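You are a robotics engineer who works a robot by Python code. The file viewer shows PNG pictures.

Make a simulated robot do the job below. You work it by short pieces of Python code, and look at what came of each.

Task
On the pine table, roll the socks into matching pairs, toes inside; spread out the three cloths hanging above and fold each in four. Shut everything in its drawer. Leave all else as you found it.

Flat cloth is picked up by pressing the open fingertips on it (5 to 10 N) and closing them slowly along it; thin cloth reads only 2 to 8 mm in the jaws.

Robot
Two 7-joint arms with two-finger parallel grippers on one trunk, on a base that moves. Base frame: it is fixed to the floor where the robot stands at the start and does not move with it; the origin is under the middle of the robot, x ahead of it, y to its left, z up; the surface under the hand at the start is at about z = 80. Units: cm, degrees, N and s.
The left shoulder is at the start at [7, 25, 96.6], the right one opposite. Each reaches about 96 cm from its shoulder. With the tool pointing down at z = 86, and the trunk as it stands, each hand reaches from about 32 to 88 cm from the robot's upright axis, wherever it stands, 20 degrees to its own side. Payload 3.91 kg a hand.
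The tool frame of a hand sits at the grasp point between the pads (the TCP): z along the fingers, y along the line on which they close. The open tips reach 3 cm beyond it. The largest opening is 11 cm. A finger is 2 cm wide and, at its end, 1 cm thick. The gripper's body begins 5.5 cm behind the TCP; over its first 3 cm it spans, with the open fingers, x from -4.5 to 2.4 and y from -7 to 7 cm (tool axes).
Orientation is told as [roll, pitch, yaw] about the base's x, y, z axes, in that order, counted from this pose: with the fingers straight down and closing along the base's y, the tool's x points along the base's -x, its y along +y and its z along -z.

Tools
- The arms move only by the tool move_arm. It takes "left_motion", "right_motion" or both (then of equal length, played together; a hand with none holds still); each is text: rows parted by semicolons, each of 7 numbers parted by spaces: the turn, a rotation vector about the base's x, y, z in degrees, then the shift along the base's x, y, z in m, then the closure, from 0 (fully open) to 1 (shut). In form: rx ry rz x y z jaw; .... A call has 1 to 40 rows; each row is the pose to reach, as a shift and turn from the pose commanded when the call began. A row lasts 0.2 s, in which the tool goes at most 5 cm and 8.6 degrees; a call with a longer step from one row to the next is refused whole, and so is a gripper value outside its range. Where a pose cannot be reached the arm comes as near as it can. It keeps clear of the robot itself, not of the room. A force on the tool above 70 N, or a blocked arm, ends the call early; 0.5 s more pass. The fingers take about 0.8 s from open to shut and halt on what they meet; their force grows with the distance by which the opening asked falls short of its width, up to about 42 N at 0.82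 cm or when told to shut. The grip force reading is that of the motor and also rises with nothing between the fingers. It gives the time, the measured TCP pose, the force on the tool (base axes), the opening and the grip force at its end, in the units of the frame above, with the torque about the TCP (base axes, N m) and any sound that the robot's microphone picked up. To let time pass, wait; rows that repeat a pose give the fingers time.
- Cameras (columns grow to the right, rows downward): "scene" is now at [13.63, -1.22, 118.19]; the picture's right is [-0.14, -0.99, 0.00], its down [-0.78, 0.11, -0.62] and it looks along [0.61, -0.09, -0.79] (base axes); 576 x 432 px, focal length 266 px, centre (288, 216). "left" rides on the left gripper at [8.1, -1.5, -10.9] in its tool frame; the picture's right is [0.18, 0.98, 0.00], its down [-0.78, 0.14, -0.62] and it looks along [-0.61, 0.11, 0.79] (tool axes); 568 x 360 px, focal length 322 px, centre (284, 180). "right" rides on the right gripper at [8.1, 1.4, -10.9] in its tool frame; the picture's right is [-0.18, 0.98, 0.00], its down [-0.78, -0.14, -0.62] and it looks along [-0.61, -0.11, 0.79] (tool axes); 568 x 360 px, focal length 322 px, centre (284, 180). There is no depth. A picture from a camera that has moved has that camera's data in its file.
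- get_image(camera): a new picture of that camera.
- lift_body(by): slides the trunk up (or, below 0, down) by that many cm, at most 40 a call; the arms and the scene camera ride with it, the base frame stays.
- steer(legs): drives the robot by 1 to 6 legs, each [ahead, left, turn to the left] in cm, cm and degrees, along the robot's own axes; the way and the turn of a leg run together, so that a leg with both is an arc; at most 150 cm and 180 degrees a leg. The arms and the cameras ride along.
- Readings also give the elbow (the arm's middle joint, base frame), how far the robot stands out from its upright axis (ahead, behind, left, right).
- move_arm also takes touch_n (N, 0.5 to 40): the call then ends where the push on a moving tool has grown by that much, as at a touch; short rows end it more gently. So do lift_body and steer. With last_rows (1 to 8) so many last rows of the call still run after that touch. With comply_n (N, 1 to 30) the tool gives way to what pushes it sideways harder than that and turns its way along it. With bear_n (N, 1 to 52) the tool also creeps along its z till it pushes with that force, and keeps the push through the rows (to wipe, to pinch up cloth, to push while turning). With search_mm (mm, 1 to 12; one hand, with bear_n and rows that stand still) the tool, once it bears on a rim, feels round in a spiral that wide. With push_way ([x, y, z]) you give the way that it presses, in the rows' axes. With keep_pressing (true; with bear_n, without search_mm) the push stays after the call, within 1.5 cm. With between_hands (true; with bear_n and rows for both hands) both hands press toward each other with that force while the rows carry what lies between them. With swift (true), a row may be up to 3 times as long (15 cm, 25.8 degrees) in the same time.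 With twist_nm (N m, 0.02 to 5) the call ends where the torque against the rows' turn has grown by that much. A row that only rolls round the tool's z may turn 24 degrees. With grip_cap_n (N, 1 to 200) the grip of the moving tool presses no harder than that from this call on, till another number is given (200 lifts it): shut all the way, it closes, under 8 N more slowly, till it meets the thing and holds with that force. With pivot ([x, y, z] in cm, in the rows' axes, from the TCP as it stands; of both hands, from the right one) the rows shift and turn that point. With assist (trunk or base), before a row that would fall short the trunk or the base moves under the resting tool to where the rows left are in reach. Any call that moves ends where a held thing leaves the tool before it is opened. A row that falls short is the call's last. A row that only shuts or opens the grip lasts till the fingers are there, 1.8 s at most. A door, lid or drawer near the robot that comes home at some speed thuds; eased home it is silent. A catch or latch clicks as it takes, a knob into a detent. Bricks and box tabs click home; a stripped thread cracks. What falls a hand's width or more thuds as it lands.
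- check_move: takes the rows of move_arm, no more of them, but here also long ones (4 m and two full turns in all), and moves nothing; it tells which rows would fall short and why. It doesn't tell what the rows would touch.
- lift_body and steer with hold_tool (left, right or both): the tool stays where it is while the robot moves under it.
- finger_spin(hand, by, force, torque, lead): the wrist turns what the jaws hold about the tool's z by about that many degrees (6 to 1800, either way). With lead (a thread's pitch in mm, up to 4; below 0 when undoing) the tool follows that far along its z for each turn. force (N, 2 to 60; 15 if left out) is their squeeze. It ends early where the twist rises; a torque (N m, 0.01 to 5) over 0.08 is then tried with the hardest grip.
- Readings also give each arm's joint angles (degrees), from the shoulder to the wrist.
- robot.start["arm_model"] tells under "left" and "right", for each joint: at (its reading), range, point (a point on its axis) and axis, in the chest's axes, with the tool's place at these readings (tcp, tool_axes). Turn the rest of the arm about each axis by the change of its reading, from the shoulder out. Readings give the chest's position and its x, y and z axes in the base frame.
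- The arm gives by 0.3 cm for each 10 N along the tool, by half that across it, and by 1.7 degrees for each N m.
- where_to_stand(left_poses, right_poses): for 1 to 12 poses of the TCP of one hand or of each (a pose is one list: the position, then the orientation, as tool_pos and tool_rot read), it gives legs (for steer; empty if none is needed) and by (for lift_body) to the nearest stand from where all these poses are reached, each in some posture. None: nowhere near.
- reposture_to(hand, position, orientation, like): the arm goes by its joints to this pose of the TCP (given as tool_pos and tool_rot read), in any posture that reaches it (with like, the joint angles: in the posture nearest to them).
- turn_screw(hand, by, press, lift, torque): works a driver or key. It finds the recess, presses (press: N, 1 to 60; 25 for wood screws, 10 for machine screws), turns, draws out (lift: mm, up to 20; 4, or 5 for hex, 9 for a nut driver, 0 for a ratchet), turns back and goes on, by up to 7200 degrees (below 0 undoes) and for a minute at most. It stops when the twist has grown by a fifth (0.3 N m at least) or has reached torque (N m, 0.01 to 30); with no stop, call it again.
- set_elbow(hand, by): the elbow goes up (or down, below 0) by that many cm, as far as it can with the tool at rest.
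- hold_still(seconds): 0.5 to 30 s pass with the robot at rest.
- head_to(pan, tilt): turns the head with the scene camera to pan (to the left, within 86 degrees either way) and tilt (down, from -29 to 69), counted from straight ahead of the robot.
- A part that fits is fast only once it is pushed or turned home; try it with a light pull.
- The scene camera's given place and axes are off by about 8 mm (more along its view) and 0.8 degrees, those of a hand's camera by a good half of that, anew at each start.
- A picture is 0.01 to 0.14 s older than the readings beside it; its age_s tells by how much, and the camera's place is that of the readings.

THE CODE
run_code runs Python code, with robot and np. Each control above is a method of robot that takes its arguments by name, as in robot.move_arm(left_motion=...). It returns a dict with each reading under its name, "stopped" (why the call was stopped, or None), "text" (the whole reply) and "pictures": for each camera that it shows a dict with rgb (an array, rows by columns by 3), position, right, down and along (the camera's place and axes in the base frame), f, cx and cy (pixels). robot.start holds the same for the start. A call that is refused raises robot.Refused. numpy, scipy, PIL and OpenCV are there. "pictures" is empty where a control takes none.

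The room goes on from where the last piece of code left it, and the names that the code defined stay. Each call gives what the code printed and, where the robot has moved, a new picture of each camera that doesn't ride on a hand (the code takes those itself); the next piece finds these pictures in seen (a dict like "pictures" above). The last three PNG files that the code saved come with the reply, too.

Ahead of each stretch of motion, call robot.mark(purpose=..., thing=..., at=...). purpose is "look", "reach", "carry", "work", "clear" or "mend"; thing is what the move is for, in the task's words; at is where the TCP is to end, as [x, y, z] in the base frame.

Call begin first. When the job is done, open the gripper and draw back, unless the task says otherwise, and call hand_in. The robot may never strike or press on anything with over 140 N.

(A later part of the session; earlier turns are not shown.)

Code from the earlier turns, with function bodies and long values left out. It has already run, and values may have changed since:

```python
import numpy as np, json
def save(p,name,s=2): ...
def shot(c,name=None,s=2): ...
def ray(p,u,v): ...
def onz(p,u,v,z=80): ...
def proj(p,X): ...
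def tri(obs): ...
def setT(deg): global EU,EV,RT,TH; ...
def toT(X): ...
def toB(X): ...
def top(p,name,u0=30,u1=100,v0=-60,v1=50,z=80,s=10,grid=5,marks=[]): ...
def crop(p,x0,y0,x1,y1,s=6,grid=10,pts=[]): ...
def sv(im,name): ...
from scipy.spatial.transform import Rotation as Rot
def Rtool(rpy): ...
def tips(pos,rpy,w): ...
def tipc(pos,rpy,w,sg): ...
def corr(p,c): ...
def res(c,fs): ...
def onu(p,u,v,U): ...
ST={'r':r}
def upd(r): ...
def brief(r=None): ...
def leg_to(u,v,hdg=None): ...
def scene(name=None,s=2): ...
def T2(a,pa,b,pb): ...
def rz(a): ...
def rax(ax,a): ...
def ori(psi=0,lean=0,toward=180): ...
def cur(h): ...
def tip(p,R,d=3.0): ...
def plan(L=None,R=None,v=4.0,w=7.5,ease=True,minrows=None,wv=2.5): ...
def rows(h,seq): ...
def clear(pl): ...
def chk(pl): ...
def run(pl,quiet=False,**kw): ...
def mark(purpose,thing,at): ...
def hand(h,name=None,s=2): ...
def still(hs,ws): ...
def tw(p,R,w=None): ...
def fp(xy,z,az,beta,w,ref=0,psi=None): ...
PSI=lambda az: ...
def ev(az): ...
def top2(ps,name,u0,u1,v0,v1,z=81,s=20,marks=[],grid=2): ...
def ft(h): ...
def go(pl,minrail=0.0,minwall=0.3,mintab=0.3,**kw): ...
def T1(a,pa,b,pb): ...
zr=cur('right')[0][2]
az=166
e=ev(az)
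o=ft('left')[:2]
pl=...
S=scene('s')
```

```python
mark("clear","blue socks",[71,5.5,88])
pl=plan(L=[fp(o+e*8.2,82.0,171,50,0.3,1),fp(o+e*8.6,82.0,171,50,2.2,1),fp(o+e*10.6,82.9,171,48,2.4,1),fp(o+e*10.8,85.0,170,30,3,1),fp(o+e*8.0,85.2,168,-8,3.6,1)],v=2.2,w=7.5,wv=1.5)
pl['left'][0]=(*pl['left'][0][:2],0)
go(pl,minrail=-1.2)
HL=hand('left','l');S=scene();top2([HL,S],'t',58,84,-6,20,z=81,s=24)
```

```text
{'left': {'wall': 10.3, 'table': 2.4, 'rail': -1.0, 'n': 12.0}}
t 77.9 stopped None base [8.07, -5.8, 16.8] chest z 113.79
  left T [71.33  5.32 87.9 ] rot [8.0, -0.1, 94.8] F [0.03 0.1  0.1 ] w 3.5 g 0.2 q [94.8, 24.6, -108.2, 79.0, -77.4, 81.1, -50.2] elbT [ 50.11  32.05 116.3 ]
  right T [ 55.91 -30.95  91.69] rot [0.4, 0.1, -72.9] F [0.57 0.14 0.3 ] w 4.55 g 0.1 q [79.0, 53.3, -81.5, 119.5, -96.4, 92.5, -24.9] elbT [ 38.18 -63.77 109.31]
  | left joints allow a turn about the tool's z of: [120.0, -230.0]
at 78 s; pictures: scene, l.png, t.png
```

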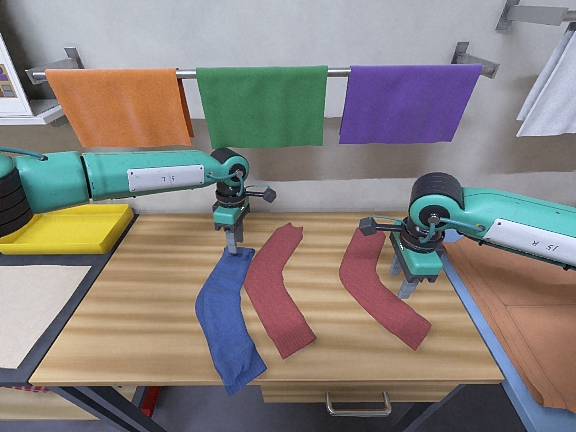

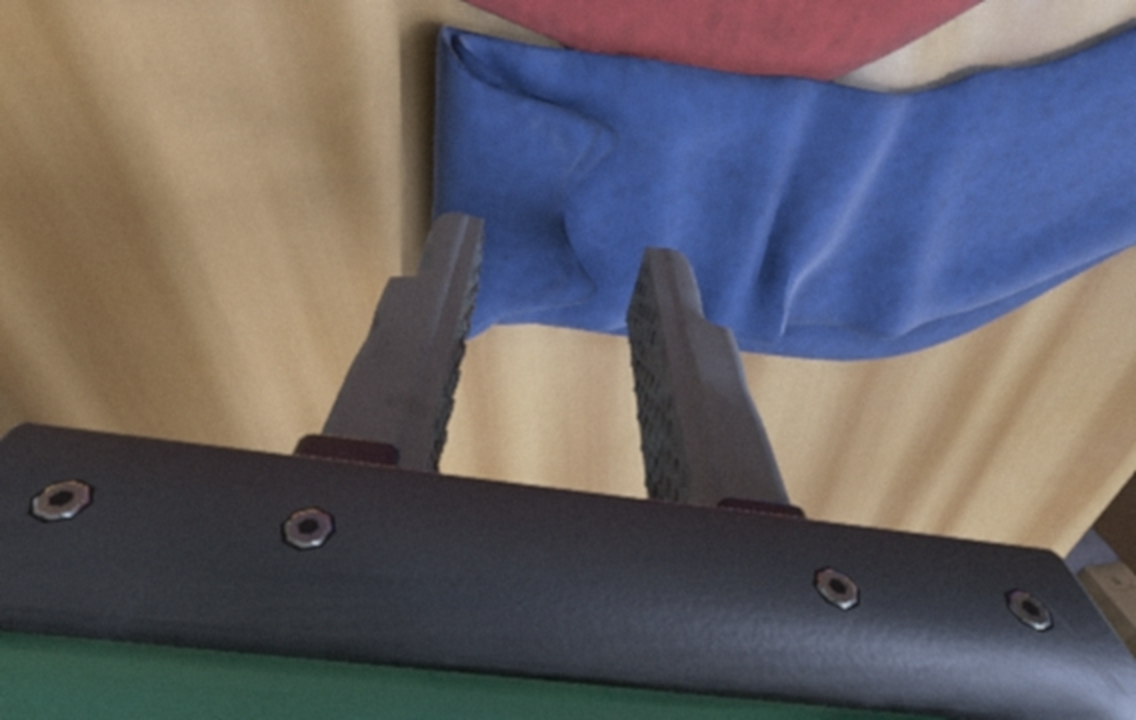

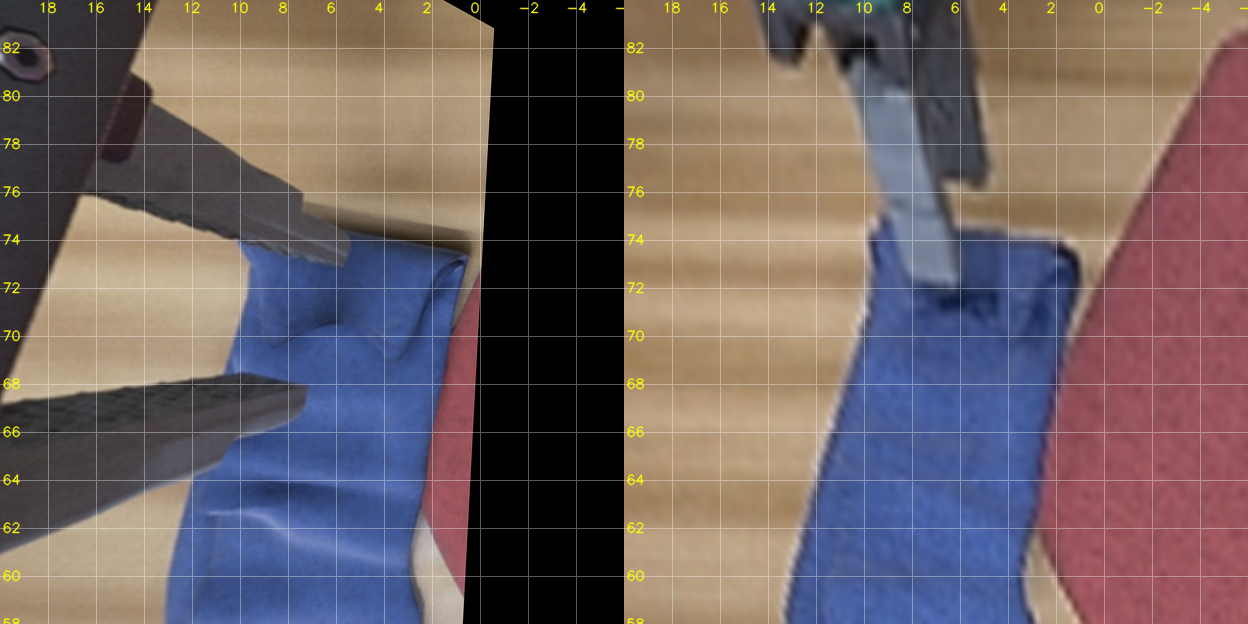

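```python
az=171;e=ev(az);far=np.array([74.7,5.1]);al=-30;w0=2.5
mark("reach","blue roll",[75,5,83.7])
pl=plan(L=[fp(far-e*0.2,83.2,az,-22,2.8,-1),fp(far,80.9,az,al,w0,-1)],v=2);go(pl,minrail=-1.2,quiet=True)
pl=plan(L=[fp(far,80.6,az,al,w0,-1)],ease=False);pl['left']*=2;run(pl,bear_n=2)
print(ft('left'))
HL=hand('left','l0')
```

```text
{'left': {'wall': 0.5, 'table': 5.4, 'rail': -1.6, 'n': 5.0}}
Traceback (most recent call last):
  File "code32", line 4, in <module>
    pl=plan(L=[fp(far-e*0.2,83.2,az,-22,2.8,-1),fp(far,80.9,az,al,w0,-1)],v=2);go(pl,minrail=-1.2,quiet=True)
                                                                               ~~^^^^^^^^^^^^^^^^^^^^^^^^^^^^
  File "code23", line 4, in go
    for d in c.values(): assert d['rail']>=minrail and d['wall']>=minwall and d['table']>=mintab,c
                                ^^^^^^^^^^^^^^^^^^^^^^^^^^^^^^^^^^^^^^^^^^^^^^^^^^^^^^^^^^^^^^^^
AssertionError: {'left': {'wall': np.float64(0.5), 'table': np.float64(5.4), 'rail': np.float64(-1.6), 'n': 5}}
at 78 s; pictures: none, as the robot has not moved
```

```python
pl=plan(L=[fp(far+e*0.8,82.9,az,-10,2.8,-1),fp(far-e*0.2,81.8,az,-22,2.6,-1),fp(far,80.9,az,al,w0,-1)],v=2);go(pl,minrail=-1.0,quiet=True)
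pl=plan(L=[fp(far,80.6,az,al,w0,-1)],ease=False);pl['left']*=2;run(pl,bear_n=2)
print(ft('left'))
HL=hand('left','l0')
```

```text
{'left': {'wall': 0.5, 'table': 5.4, 'rail': -0.7, 'n': 5.0}}
t 81.0 stopped None base [8.07, -5.8, 16.8] chest z 113.8
  left T [75.06  4.99 83.82] rot [30.1, 0.0, 97.5] F [ 0.22 -1.01  2.4 ] w 2.5 g 0.2 q [85.7, 8.4, -108.1, 41.8, -67.1, 101.9, -67.2] elbT [ 52.79  21.12 110.21]
  right T [ 55.91 -30.99  91.68] rot [0.4, 0.2, -72.8] F [0.14 0.48 0.6 ] w 4.55 g 0.0 q [79.0, 53.3, -81.5, 119.5, -96.4, 92.5, -24.9] elbT [ 38.18 -63.77 109.31]
  | left joints allow a turn about the tool's z of: [100.0, -250.0]
[73.57  5.23 81.22]
at 81 s; pictures: scene, l0.png
```

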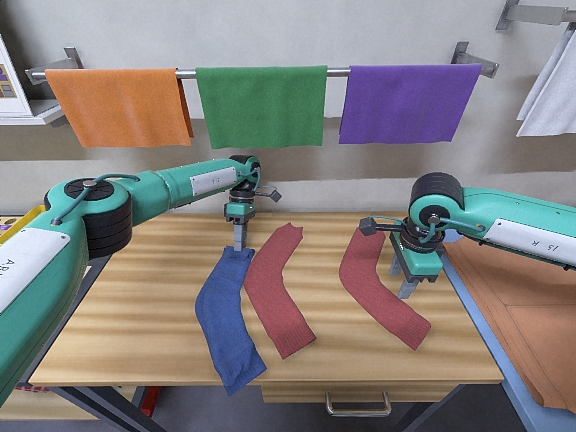

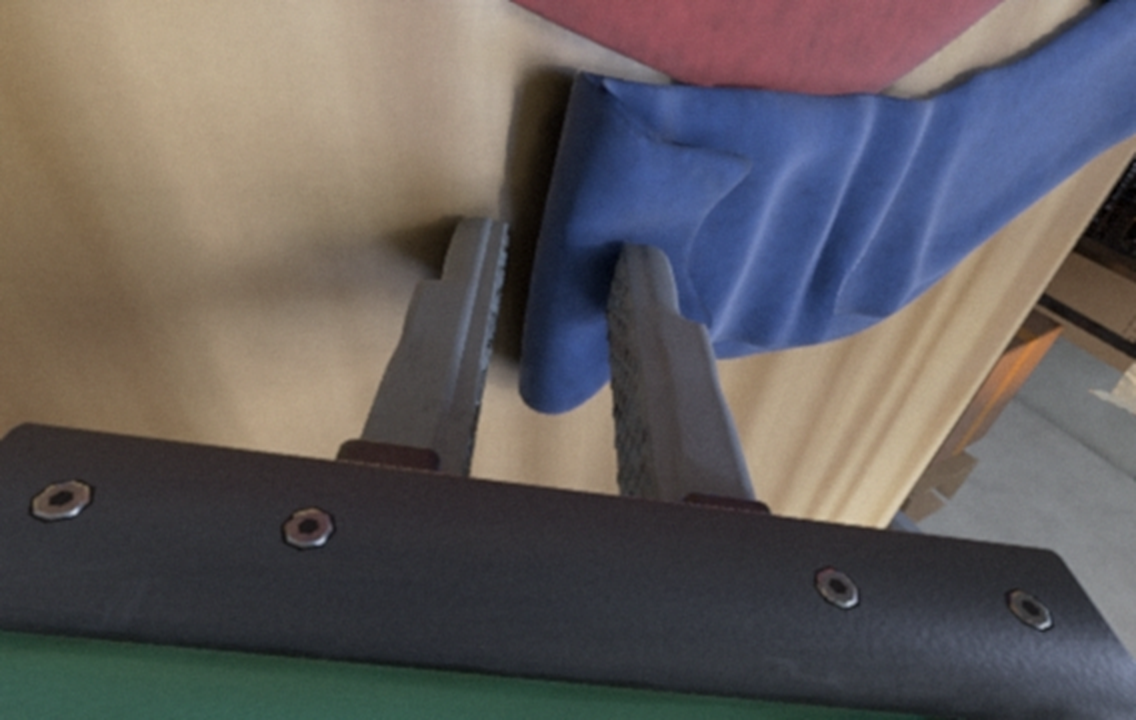

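```python
seq=[fp(far+e*s,80.6,az,al,w,-1) for s,w in [(0.4,2.5),(0.75,2.1),(1.2,1.7),(1.65,1.3),(2.1,0.8),(2.3,0),(2.3,0)]]
run({'left':seq})
HL=hand('left','l')
```

```text
t 82.5 stopped None base [8.07, -5.8, 16.8] chest z 113.79
  left T [73.65  5.31 83.41] rot [30.2, -0.1, 97.9] F [0.31 0.33 3.9 ] w 0.47 g 33.6 q [85.9, 11.1, -108.0, 47.4, -67.0, 100.5, -64.0] elbT [ 52.61  22.93 110.29]
  right T [ 55.91 -30.98  91.68] rot [0.4, 0.2, -72.9] F [0.22 0.04 0.1 ] w 4.55 g 0.0 q [79.0, 53.3, -81.5, 119.5, -96.4, 92.5, -24.9] elbT [ 38.18 -63.77 109.31]
  | left joints allow a turn about the tool's z of: [110.0, -240.0]
at 83 s; pictures: scene, l.png
```

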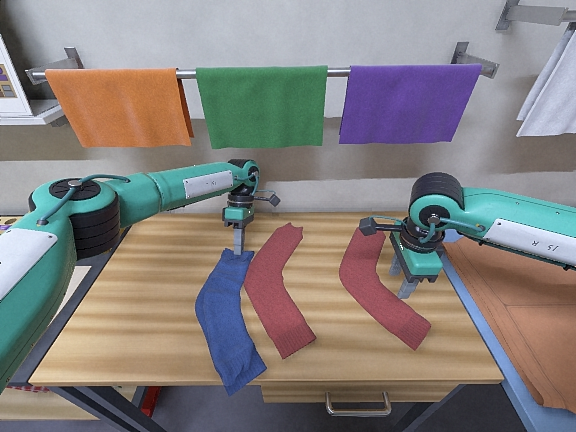

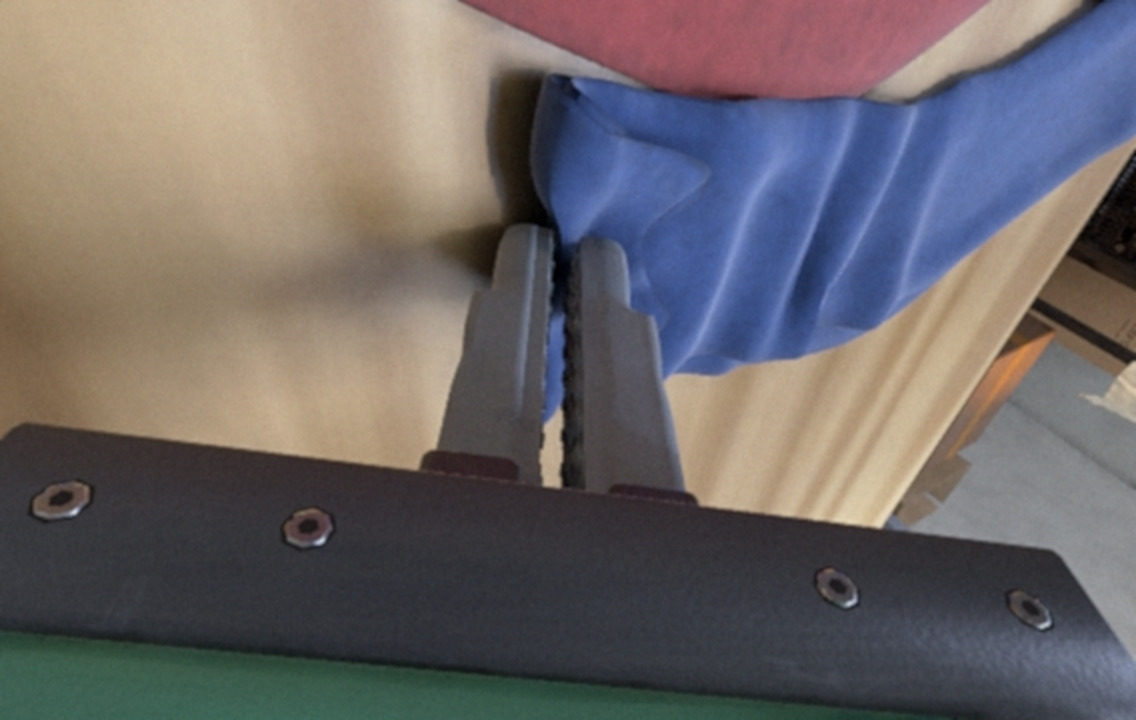

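```python
az=168;e=ev(az);o=ft('left')[:2]
mark("work","roll the blue socks",[*(o+e*8),84.3])
pl=plan(L=[fp(o+e*s,z,a,b,0) for s,z,a,b in [(0.2,82.0,171,-18),(1.0,83.4,170,3),(2.6,84.0,169,25),(4.6,83.4,168,42),(6.0,82.3,167,51)]],v=1.8,w=7.5)
go(pl,minrail=-1)
HL=hand('left','l')
```

```text
{'left': {'wall': 3.3, 'table': 2.2, 'rail': 0.7, 'n': 12.0}}
t 86.2 stopped None base [8.07, -5.8, 16.8] chest z 113.98
  left T [64.07  7.45 84.26] rot [-50.2, 0.1, 93.5] F [ 0.98  1.17 -0.5 ] w 0.4 g 31.0 q [60.9, 48.4, -85.7, 122.1, -163.7, 64.7, -15.9] elbT [ 37.63  45.74 100.51]
  right T [ 55.93 -30.91  91.68] rot [0.4, 0.1, -72.9] F [ 0.48 -0.14  0.3 ] w 4.55 g 0.1 q [78.8, 53.2, -81.6, 119.3, -96.6, 92.4, -25.1] elbT [ 38.2  -63.76 109.41]
  | left joints allow a turn about the tool's z of: [0.0, 0.0]
at 86 s; pictures: scene, l.png
```

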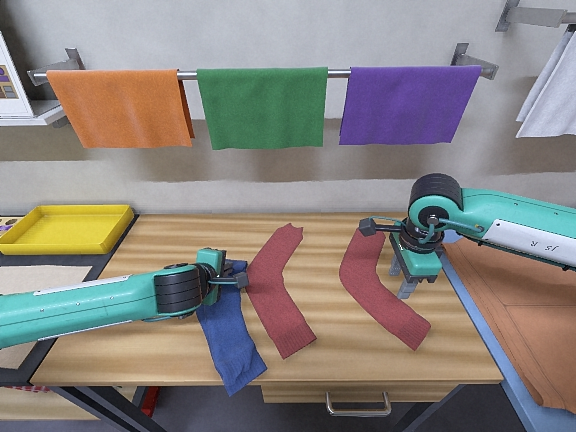

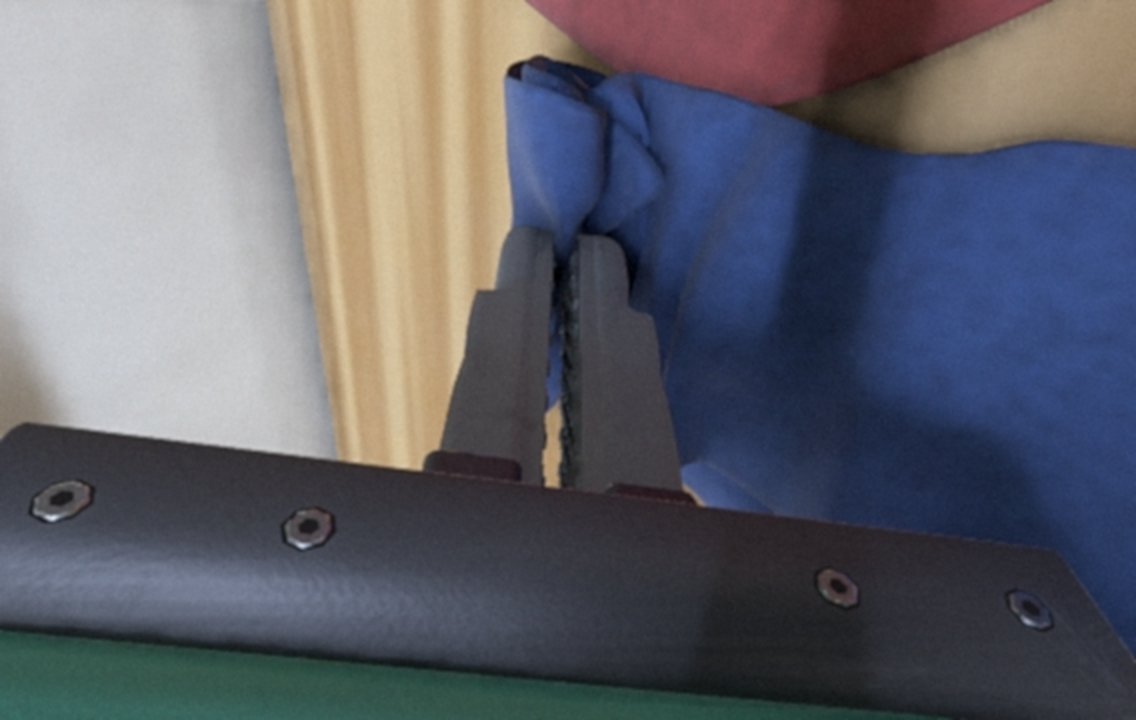

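```python
pl=plan(L=[fp(o+e*7.4,82.3,167,49,0,0)],v=1,ease=False);go(pl,quiet=True)
HL=hand('left','l0')
mark("clear","blue socks",[67,6.5,88])
pl=plan(L=[fp(o+e*7.9,82.1,167,48,2.2,1),fp(o+e*10.2,83.2,167,46,2.4,1),fp(o+e*10.4,85.4,168,28,3,1),fp(o+e*7.6,85.6,170,-8,3.6,1)],v=2.2,w=7.5,wv=1.5)
go(pl,minrail=-1.0)
HL=hand('left','l');S=scene();top2([HL,S],'t',52,78,-6,20,z=81.3,s=24)
```

```text
{'left': {'wall': 25.7, 'table': 2.5, 'rail': 20.4, 'n': 2.0}}
{'left': {'wall': 14.8, 'table': 2.6, 'rail': 2.4, 'n': 11.0}}
t 90.7 stopped None base [8.07, -5.8, 16.8] chest z 113.94
  left T [66.86  6.63 88.33] rot [7.7, 0.2, 96.7] F [-0.1   0.03  0.1 ] w 3.5 g 0.1 q [77.4, 31.6, -81.5, 90.1, -95.1, 96.7, -42.1] elbT [ 47.36  36.43 106.6 ]
  right T [ 55.9  -30.94  91.69] rot [0.5, 0.1, -72.8] F [ 0.23 -0.28  0.1 ] w 4.55 g 0.0 q [78.9, 53.3, -81.6, 119.4, -96.6, 92.4, -25.0] elbT [ 38.2  -63.76 109.41]
  | left joints allow a turn about the tool's z of: [130.0, -220.0]
at 91 s; pictures: scene, l0.png, l.png, t.png
```

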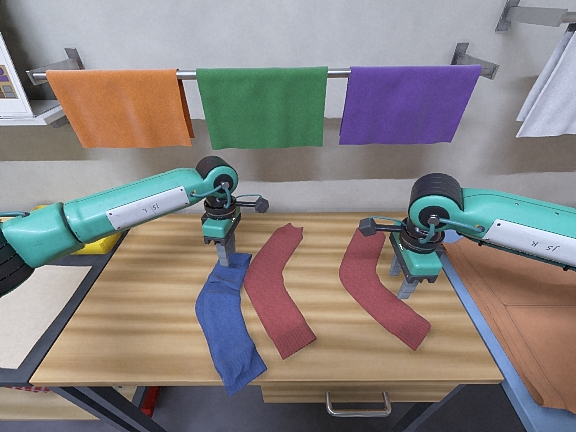

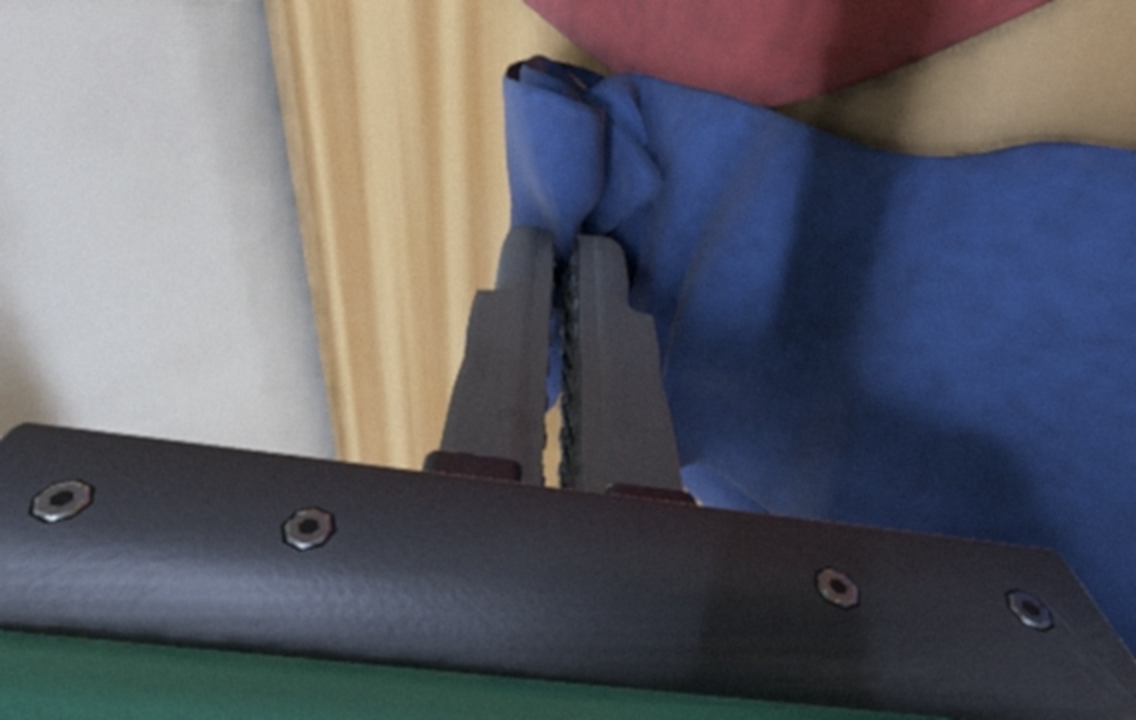

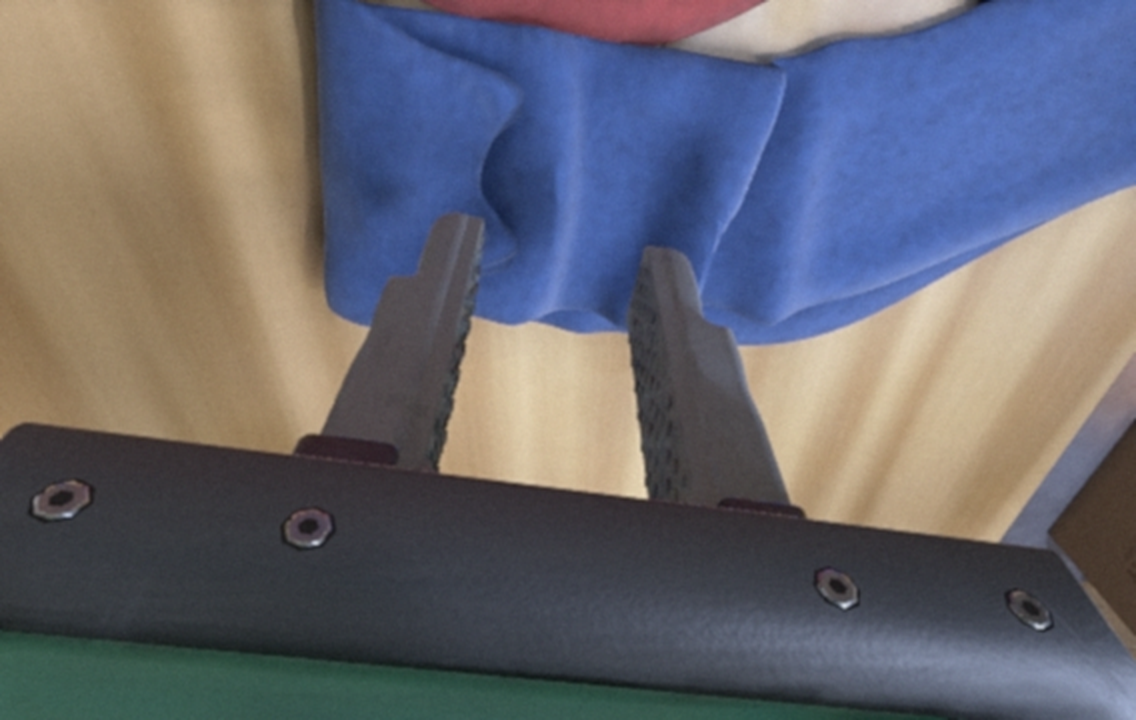

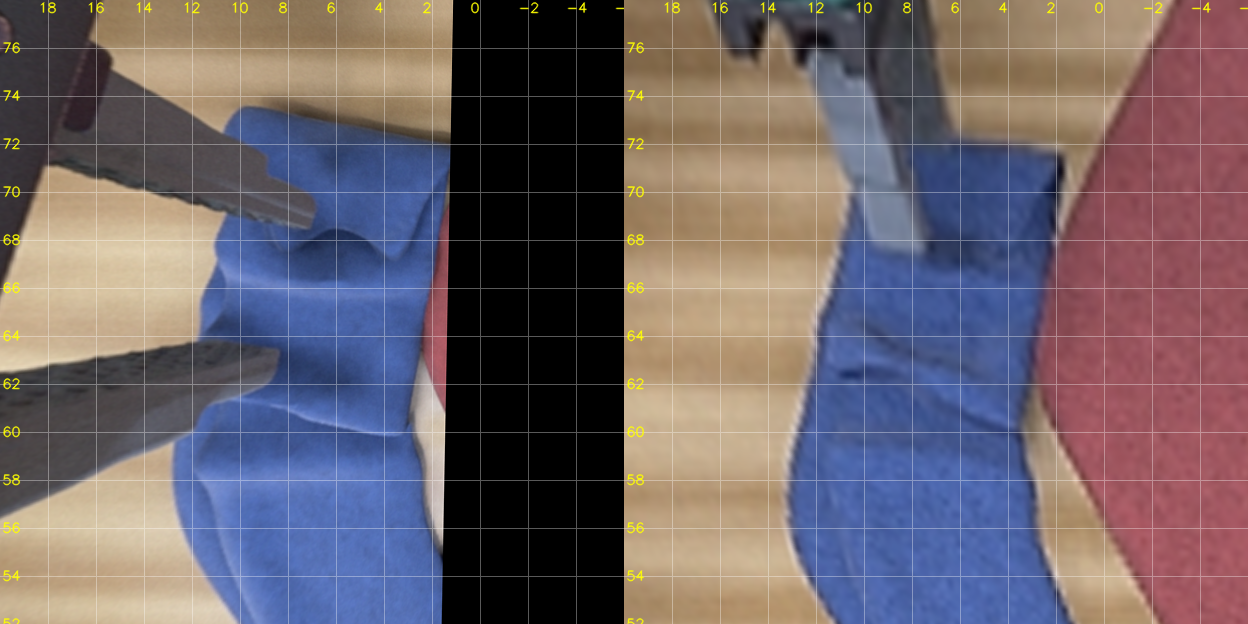

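```python
AM=robot.start['arm_model']
def chestT(r=None):
    r=r or ST['r'];return toT(r['chest position']),RT.T@np.array(r['chest axes']).T
def fk(h,q,ch):
    m=AM[h];R=np.eye(3);t=np.zeros(3);P=[];A=[]
    for i in range(7):
        p=R@np.array(m['point'][i])+t;a=R@np.array(m['axis'][i]);P.append(p);A.append(a)
        Ri=rax(a,q[i]-m['at'][i]);R=Ri@R;t=Ri@(t-p)+p
    c,C=ch
    return C@(R@np.array(m['tcp'])+t)+c,C@R@np.array(m['tool_axes']).T,np.array(P)@C.T+c,np.array(A)@C.T
def ik(h,p,Rg,q0,ch,margin=6,it=60):
    rg=np.array(AM[h]['range']);q=np.array(q0,float)
    for k in range(it):
        x,R,P,A=fk(h,q,ch)
        err=np.r_[(p-x)/20,Rot.from_matrix(Rg@R.T).as_rotvec()]
        J=np.vstack([np.cross(A,x-P).T/20,A.T])
        d=np.minimum(q-rg[:,0],rg[:,1]-q);push=np.where(d<25,np.sign(rg.mean(1)-q)*(25-d)**2/625*0.05,0)
        Ji=J.T@np.linalg.inv(J@J.T+1e-3*np.eye(6))
        dq=Ji@err+(np.eye(7)-Ji@J)@push*(k<it-8)
        dq*=min(1,0.25/max(1e-9,np.abs(dq).max()))
        q=np.clip(q+np.degrees(dq),rg[:,0]+0.5,rg[:,1]-0.5)
    x,R,P,A=fk(h,q,ch)
    return q,np.linalg.norm(p-x),np.degrees(Rot.from_matrix(Rg@R.T).magnitude()),P[3]
r=ST['r']
for h in('left','right'): print(fk(h,r[h+'_joint angles'],chestT())[0],cur(h)[0])
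def simik(h,poses,ch,q=None,it=40):
    q=ST['r'][h+'_joint angles'] if q is None else q
    for p,R,*_ in poses:
        q,ep,er,el=ik(h,p,R,q,ch,it=it);print('   ',np.round(q),'err %.1f %.1f'%(ep,er),'elbow',np.round(el))
c,C=chestT()
poses=[fp([71,6],80.6,170,-33,1),fp([66,7],86,170,20,1),fp([62,7.5],82.3,170,50,1),fp([63,7.5],80.6,172,-40,1),fp([57,7.5],86,180,20,1),fp([54,7],82.5,190,50,1),fp([55,7],80.6,190,-40,1),fp([50,5],86,200,20,1),fp([46,4],83,205,50,1)]
for dz in (0,-8,-15):
    print(dz);simik('left',poses,(c+[0,0,dz],C))
```

```text
[66.55  6.65 88.57] [66.86  6.63 88.33]
[ 55.59 -30.9   91.95] [ 55.9  -30.94  91.69]
0
    [ 80.  11. -96.  46. -77. 107. -64.] err 0.0 0.0 elbow [ 52.  23. 107.]
    [  87.   41.  -97.  111. -114.   73.  -26.] err 0.0 0.0 elbow [ 44.  42. 112.]
    [  75.   48. -106.  128. -164.   69.    1.] err 1.1 3.5 elbow [ 40.  46. 106.]
    [  86.   20. -109.   65.  -61.  102.  -54.] err 0.0 0.0 elbow [ 51.  29. 110.]
    [ 102.   41. -117.  127. -115.   69.    2.] err 0.0 0.0 elbow [ 44.  42. 120.]
    [  94.   27. -130.  136. -157.   95.   44.] err 0.0 0.0 elbow [ 49.  34. 115.]
    [  91.   30. -117.   87.  -51.   84.  -35.] err 0.0 0.0 elbow [ 49.  36. 114.]
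    [ 113.   25. -128.  134. -111.   68.   41.] err 0.0 0.0 elbow [ 47.  33. 128.]
    [ 102.   -1. -135.  138. -127.  101.   81.] err 0.0 0.0 elbow [ 53.  15. 121.]
-8
    [  89.   13. -101.   51.  -69.  110.  -61.] err 0.0 0.0 elbow [ 52.  24. 105.]
    [ 100.   41. -101.  112. -103.   74.  -26.] err 0.0 0.0 elbow [ 44.  42. 111.]
    [  90.   49. -108.  133. -155.   71.    1.] err 0.0 0.0 elbow [ 41.  46. 105.]
    [  95.   21. -114.   70.  -53.  104.  -53.] err 0.0 0.0 elbow [ 51.  30. 109.]
    [ 118.   40. -120.  128. -101.   67.   -1.] err 0.0 0.0 elbow [ 42.  41. 120.]
    [ 107.   27. -128.  142. -144.   92.   44.] err 0.0 0.0 elbow [ 48.  34. 116.]
    [  99.   32. -116.   91.  -46.   88.  -32.] err 0.0 0.0 elbow [ 48.  37. 111.]
    [ 126.   27. -125.  135.  -96.   66.   34.] err 0.0 0.0 elbow [ 43.  34. 127.]
    [ 119.   -1. -129.  143. -115.   93.   79.] err 0.0 0.0 elbow [ 49.  15. 124.]
-15
    [  98.   13. -108.   52.  -59.  112.  -61.] err 0.0 0.0 elbow [ 52.  24. 104.]
    [ 114.   40. -108.  111.  -91.   71.  -29.] err 0.0 0.0 elbow [ 42.  41. 111.]
    [ 108.   48. -115.  135. -142.   68.    4.] err 0.0 0.0 elbow [ 40.  46. 107.]
    [ 106.   19. -121.   71.  -44.  105.  -55.] err 0.0 0.0 elbow [ 50.  29. 108.]
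    [ 134.   36. -126.  126.  -87.   62.   -7.] err 0.0 0.0 elbow [ 38.  40. 121.]
    [ 126.   24. -130.  144. -130.   82.   46.] err 0.4 0.6 elbow [ 44.  32. 120.]
    [ 110.   31. -122.   92.  -37.   90.  -34.] err 0.0 0.0 elbow [ 47.  36. 110.]
    [ 142.   25. -128.  134.  -80.   61.   24.] err 0.0 0.0 elbow [ 37.  33. 127.]
    [ 141.   -3. -127.  144. -102.   75.   75.] err 1.4 1.8 elbow [ 39.  13. 129.]
at 91 s; pictures: none, as the robot has not moved
```

```python
mark("mend","blue roll",[73.5,5.5,83.7])
upd(robot.lift_body(by=-10,hold_tool='both'));brief()
az=171;e=ev(az);far=np.array([73.0,5.6]);al=-33;w0=3.2
pl=plan(L=[fp(far+e*1.2,83.3,az,-12,3.4,-1),fp(far-e*0.3,81.8,az,-25,3.2,-1),fp(far,80.65,az,al,w0,-1)],v=2);go(pl,minrail=-1.0)
HL=hand('left','l0')
```

```text
t 92.8 stopped None base [8.07, -5.8, 16.8] chest z 104.03
  left T [66.93  6.69 88.36] rot [7.6, 0.2, 96.7] F [-0.11  0.34  0.3 ] w 3.5 g 0.1 q [85.2, 31.6, -78.1, 90.7, -88.3, 104.1, -40.4] elbT [ 48.08  36.42 101.51]
  right T [ 55.94 -30.96  91.8 ] rot [0.5, 0.1, -72.8] F [0.22 0.04 0.2 ] w 4.55 g 0.0 q [88.4, 52.5, -76.7, 118.5, -85.7, 100.7, -24.2] elbT [ 39.02 -63.39 103.82]
{'left': {'wall': 1.5, 'table': 4.8, 'rail': 0.1, 'n': 6.0}}
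t 94.4 stopped None base [8.07, -5.8, 16.8] chest z 104.03
  left T [73.32  5.51 84.02] rot [33.1, 0.0, 97.8] F [0.07 0.92 1.9 ] w 3.2 g 0.1 q [90.8, 13.3, -99.2, 50.5, -67.7, 112.4, -59.8] elbT [ 52.44  24.44 104.3 ]
  right T [ 55.92 -31.    91.72] rot [0.4, 0.1, -72.7] F [0.54 0.05 0.  ] w 4.55 g 0.0 q [88.3, 52.5, -76.7, 118.7, -85.7, 100.6, -24.2] elbT [ 39.02 -63.39 103.82]
  | left joints allow a turn about the tool's z of: [110.0, -240.0]
at 94 s; pictures: scene, l0.png
```

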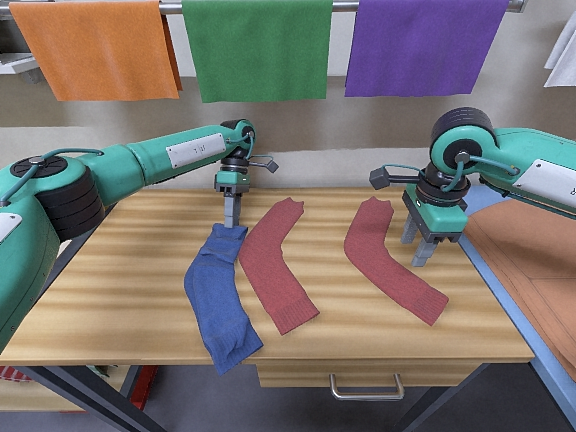

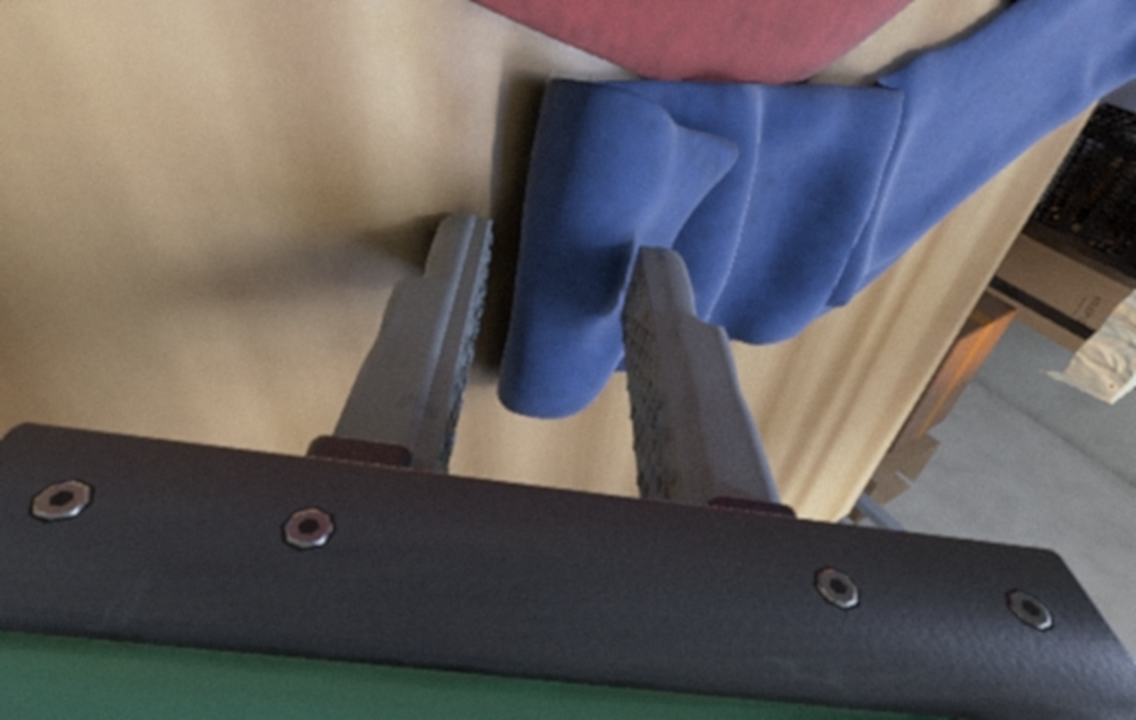

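```python
seq=[fp(far+e*s,80.65,az,al,w,-1) for s,w in [(0.4,3.2),(0.8,2.7),(1.3,2.2),(1.8,1.7),(2.2,1.3),(2.6,0.8),(2.8,0),(2.8,0)]]
run({'left':seq},quiet=True)
HL=hand('left','l0');print(ST['r']['left_width'])
az=168;e=ev(az);o=ft('left')[:2];print(o)
mark("work","roll the blue socks",[*(o+e*4),87.5])
pl=plan(L=[fp(o+e*s,z,a,b,0) for s,z,a,b in [(0.0,82.4,171,-18),(0.3,84.6,170,5),(1.0,85.8,169,28),(1.8,85.4,168,45)]],v=2,w=7.5)
go(pl,minrail=-1)
HL=hand('left','l')
```

```text
0.55
[69.97  6.05]
{'left': {'wall': 4.4, 'table': 5.3, 'rail': 0.8, 'n': 12.0}}
t 99.0 stopped None base [8.07, -5.8, 16.8] chest z 103.99
  left T [66.09  6.89 87.42] rot [-45.0, -0.2, 94.5] F [ 0.84  1.42 -1.  ] w 0.47 g 29.8 q [100.7, 45.6, -107.5, 123.1, -134.8, 63.2, -9.8] elbT [ 42.04  44.39 108.91]
  right T [ 55.95 -30.95  91.72] rot [0.4, 0.1, -72.8] F [ 0.63  0.02 -0.1 ] w 4.55 g 0.0 q [88.6, 52.5, -77.1, 118.5, -85.6, 100.4, -24.3] elbT [ 39.02 -63.4  103.8 ]
  | left joints allow a turn about the tool's z of: [190.0, -240.0]
at 99 s; pictures: scene, l0.png, l.png
```

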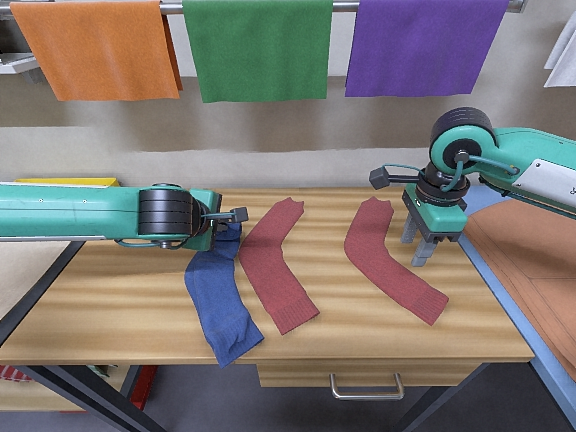

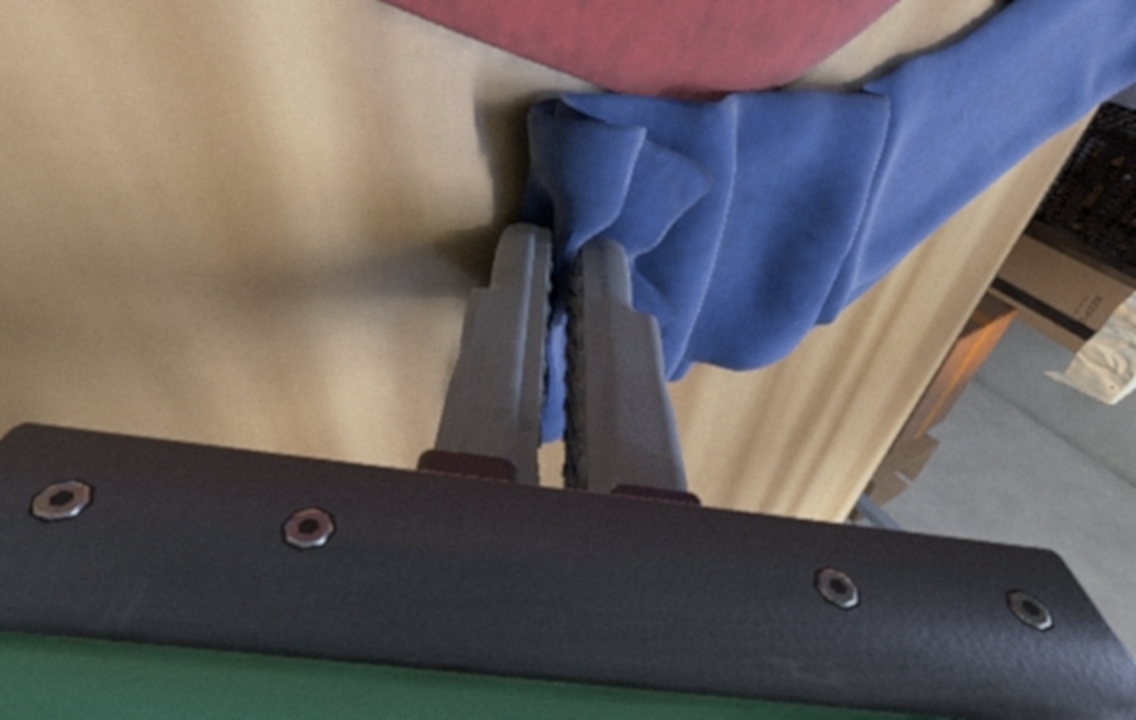

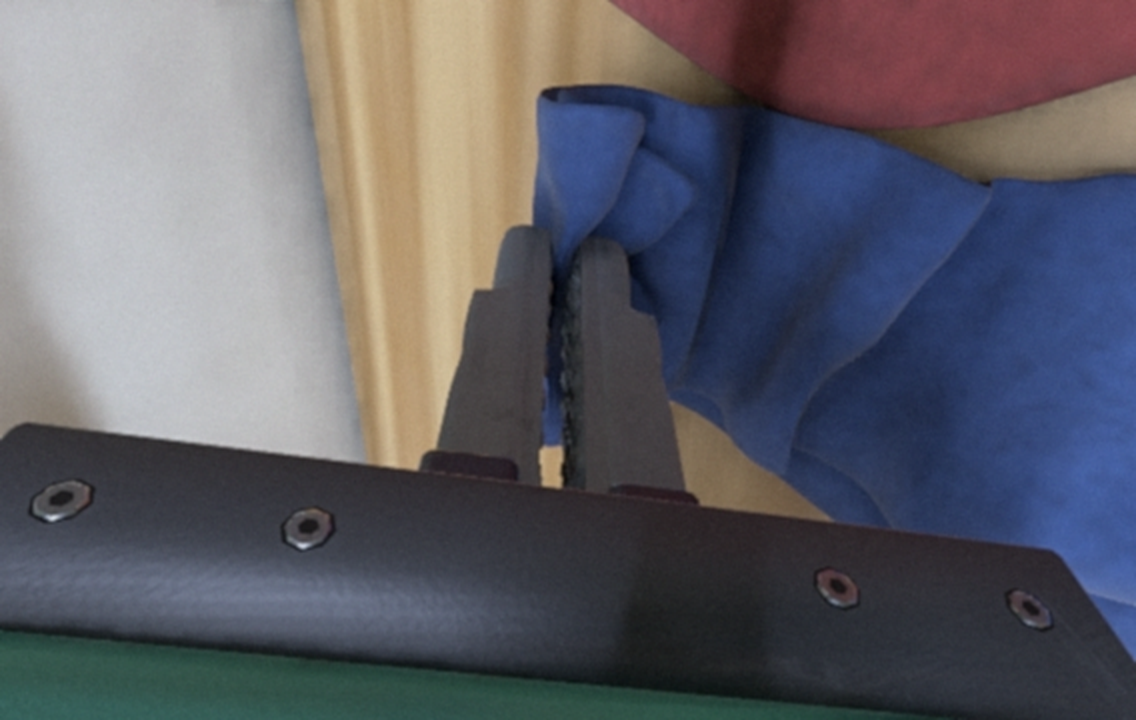

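```python
pl=plan(L=[fp(o+e*s,z,a,b,0) for s,z,a,b in [(1.8,84.0,168,56),(3.6,83.2,168,56),(5.6,82.7,168,54),(6.8,82.3,168,52)]],v=1.2,w=6)
go(pl)
HL=hand('left','l');S=scene('s')
```

```text
{'left': {'wall': 22.9, 'table': 2.0, 'rail': 16.5, 'n': 8.0}}
t 101.1 stopped None base [8.07, -5.8, 16.8] chest z 103.82
  left T [61.01  7.98 84.15] rot [-52.0, 0.1, 94.4] F [ 0.79  1.23 -1.  ] w 0.47 g 29.5 q [95.3, 49.8, -110.9, 133.2, -154.0, 66.7, 0.8] elbT [ 40.25  46.47 105.61]
  right T [ 55.94 -30.91  91.74] rot [0.4, 0.1, -72.8] F [0.34 0.42 0.1 ] w 4.55 g 0.1 q [88.7, 52.5, -77.0, 118.4, -85.4, 100.6, -24.3] elbT [ 39.02 -63.41 103.69]
  | left joints allow a turn about the tool's z of: [200.0, -230.0]
at 101 s; pictures: scene, l.png, s.png
```

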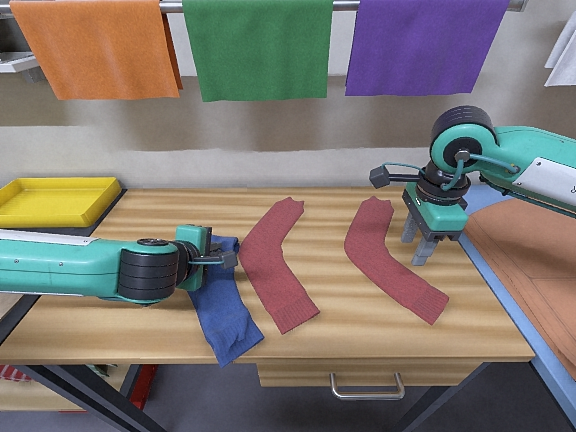

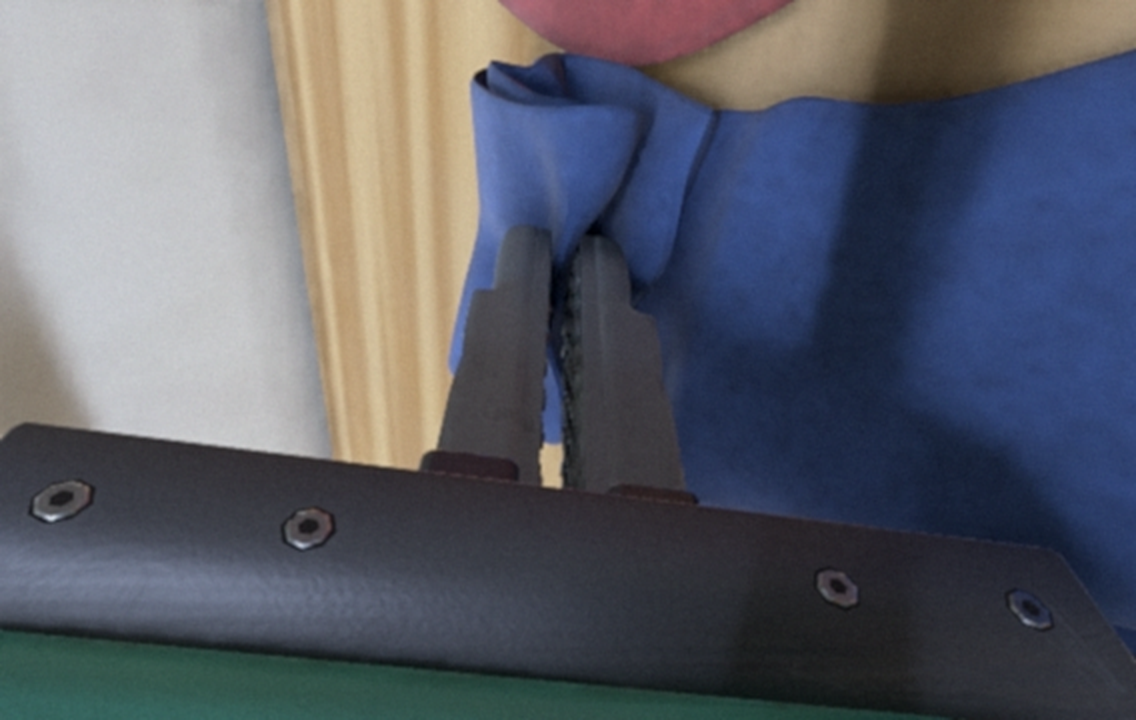

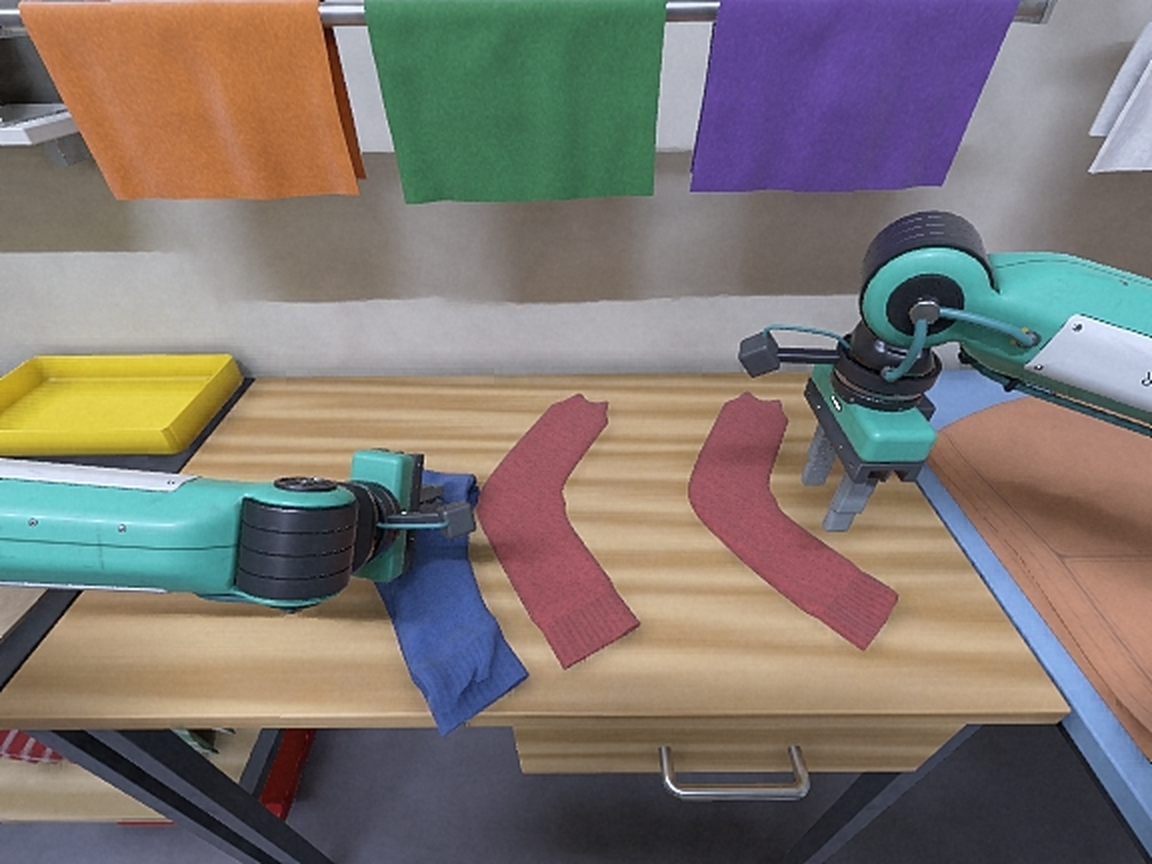

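```python
mark("clear","blue socks",[64,7,88.5])
pl=plan(L=[fp(o+e*7.4,82.2,168,52,2.2,1),fp(o+e*9.8,83.2,168,50,2.4,1),fp(o+e*10.2,85.6,169,30,3,1),fp(o+e*7.4,86.0,171,-8,3.6,1)],v=2.2,w=7.5,wv=1.5)
go(pl,minrail=-1.0)
HL=hand('left','l');S=scene();top2([HL,S],'t',48,74,-6,20,z=81.5,s=24)
```

```text
{'left': {'wall': 16.9, 'table': 2.2, 'rail': 4.1, 'n': 12.0}}
t 104.1 stopped None base [8.07, -5.8, 16.8] chest z 103.97
  left T [64.9   7.24 88.78] rot [8.1, -0.2, 97.6] F [0.37 0.2  0.2 ] w 3.62 g 0.2 q [104.4, 33.2, -104.5, 94.8, -72.5, 87.9, -40.2] elbT [ 46.61  37.37 112.2 ]
  right T [ 55.91 -30.95  91.72] rot [0.4, 0.1, -72.8] F [0.59 0.24 0.  ] w 4.55 g 0.1 q [88.6, 52.5, -77.0, 118.6, -85.6, 100.5, -24.3] elbT [ 38.99 -63.5  103.9 ]
  | left joints allow a turn about the tool's z of: [130.0, -230.0]
at 104 s; pictures: scene, l.png, t.png
```

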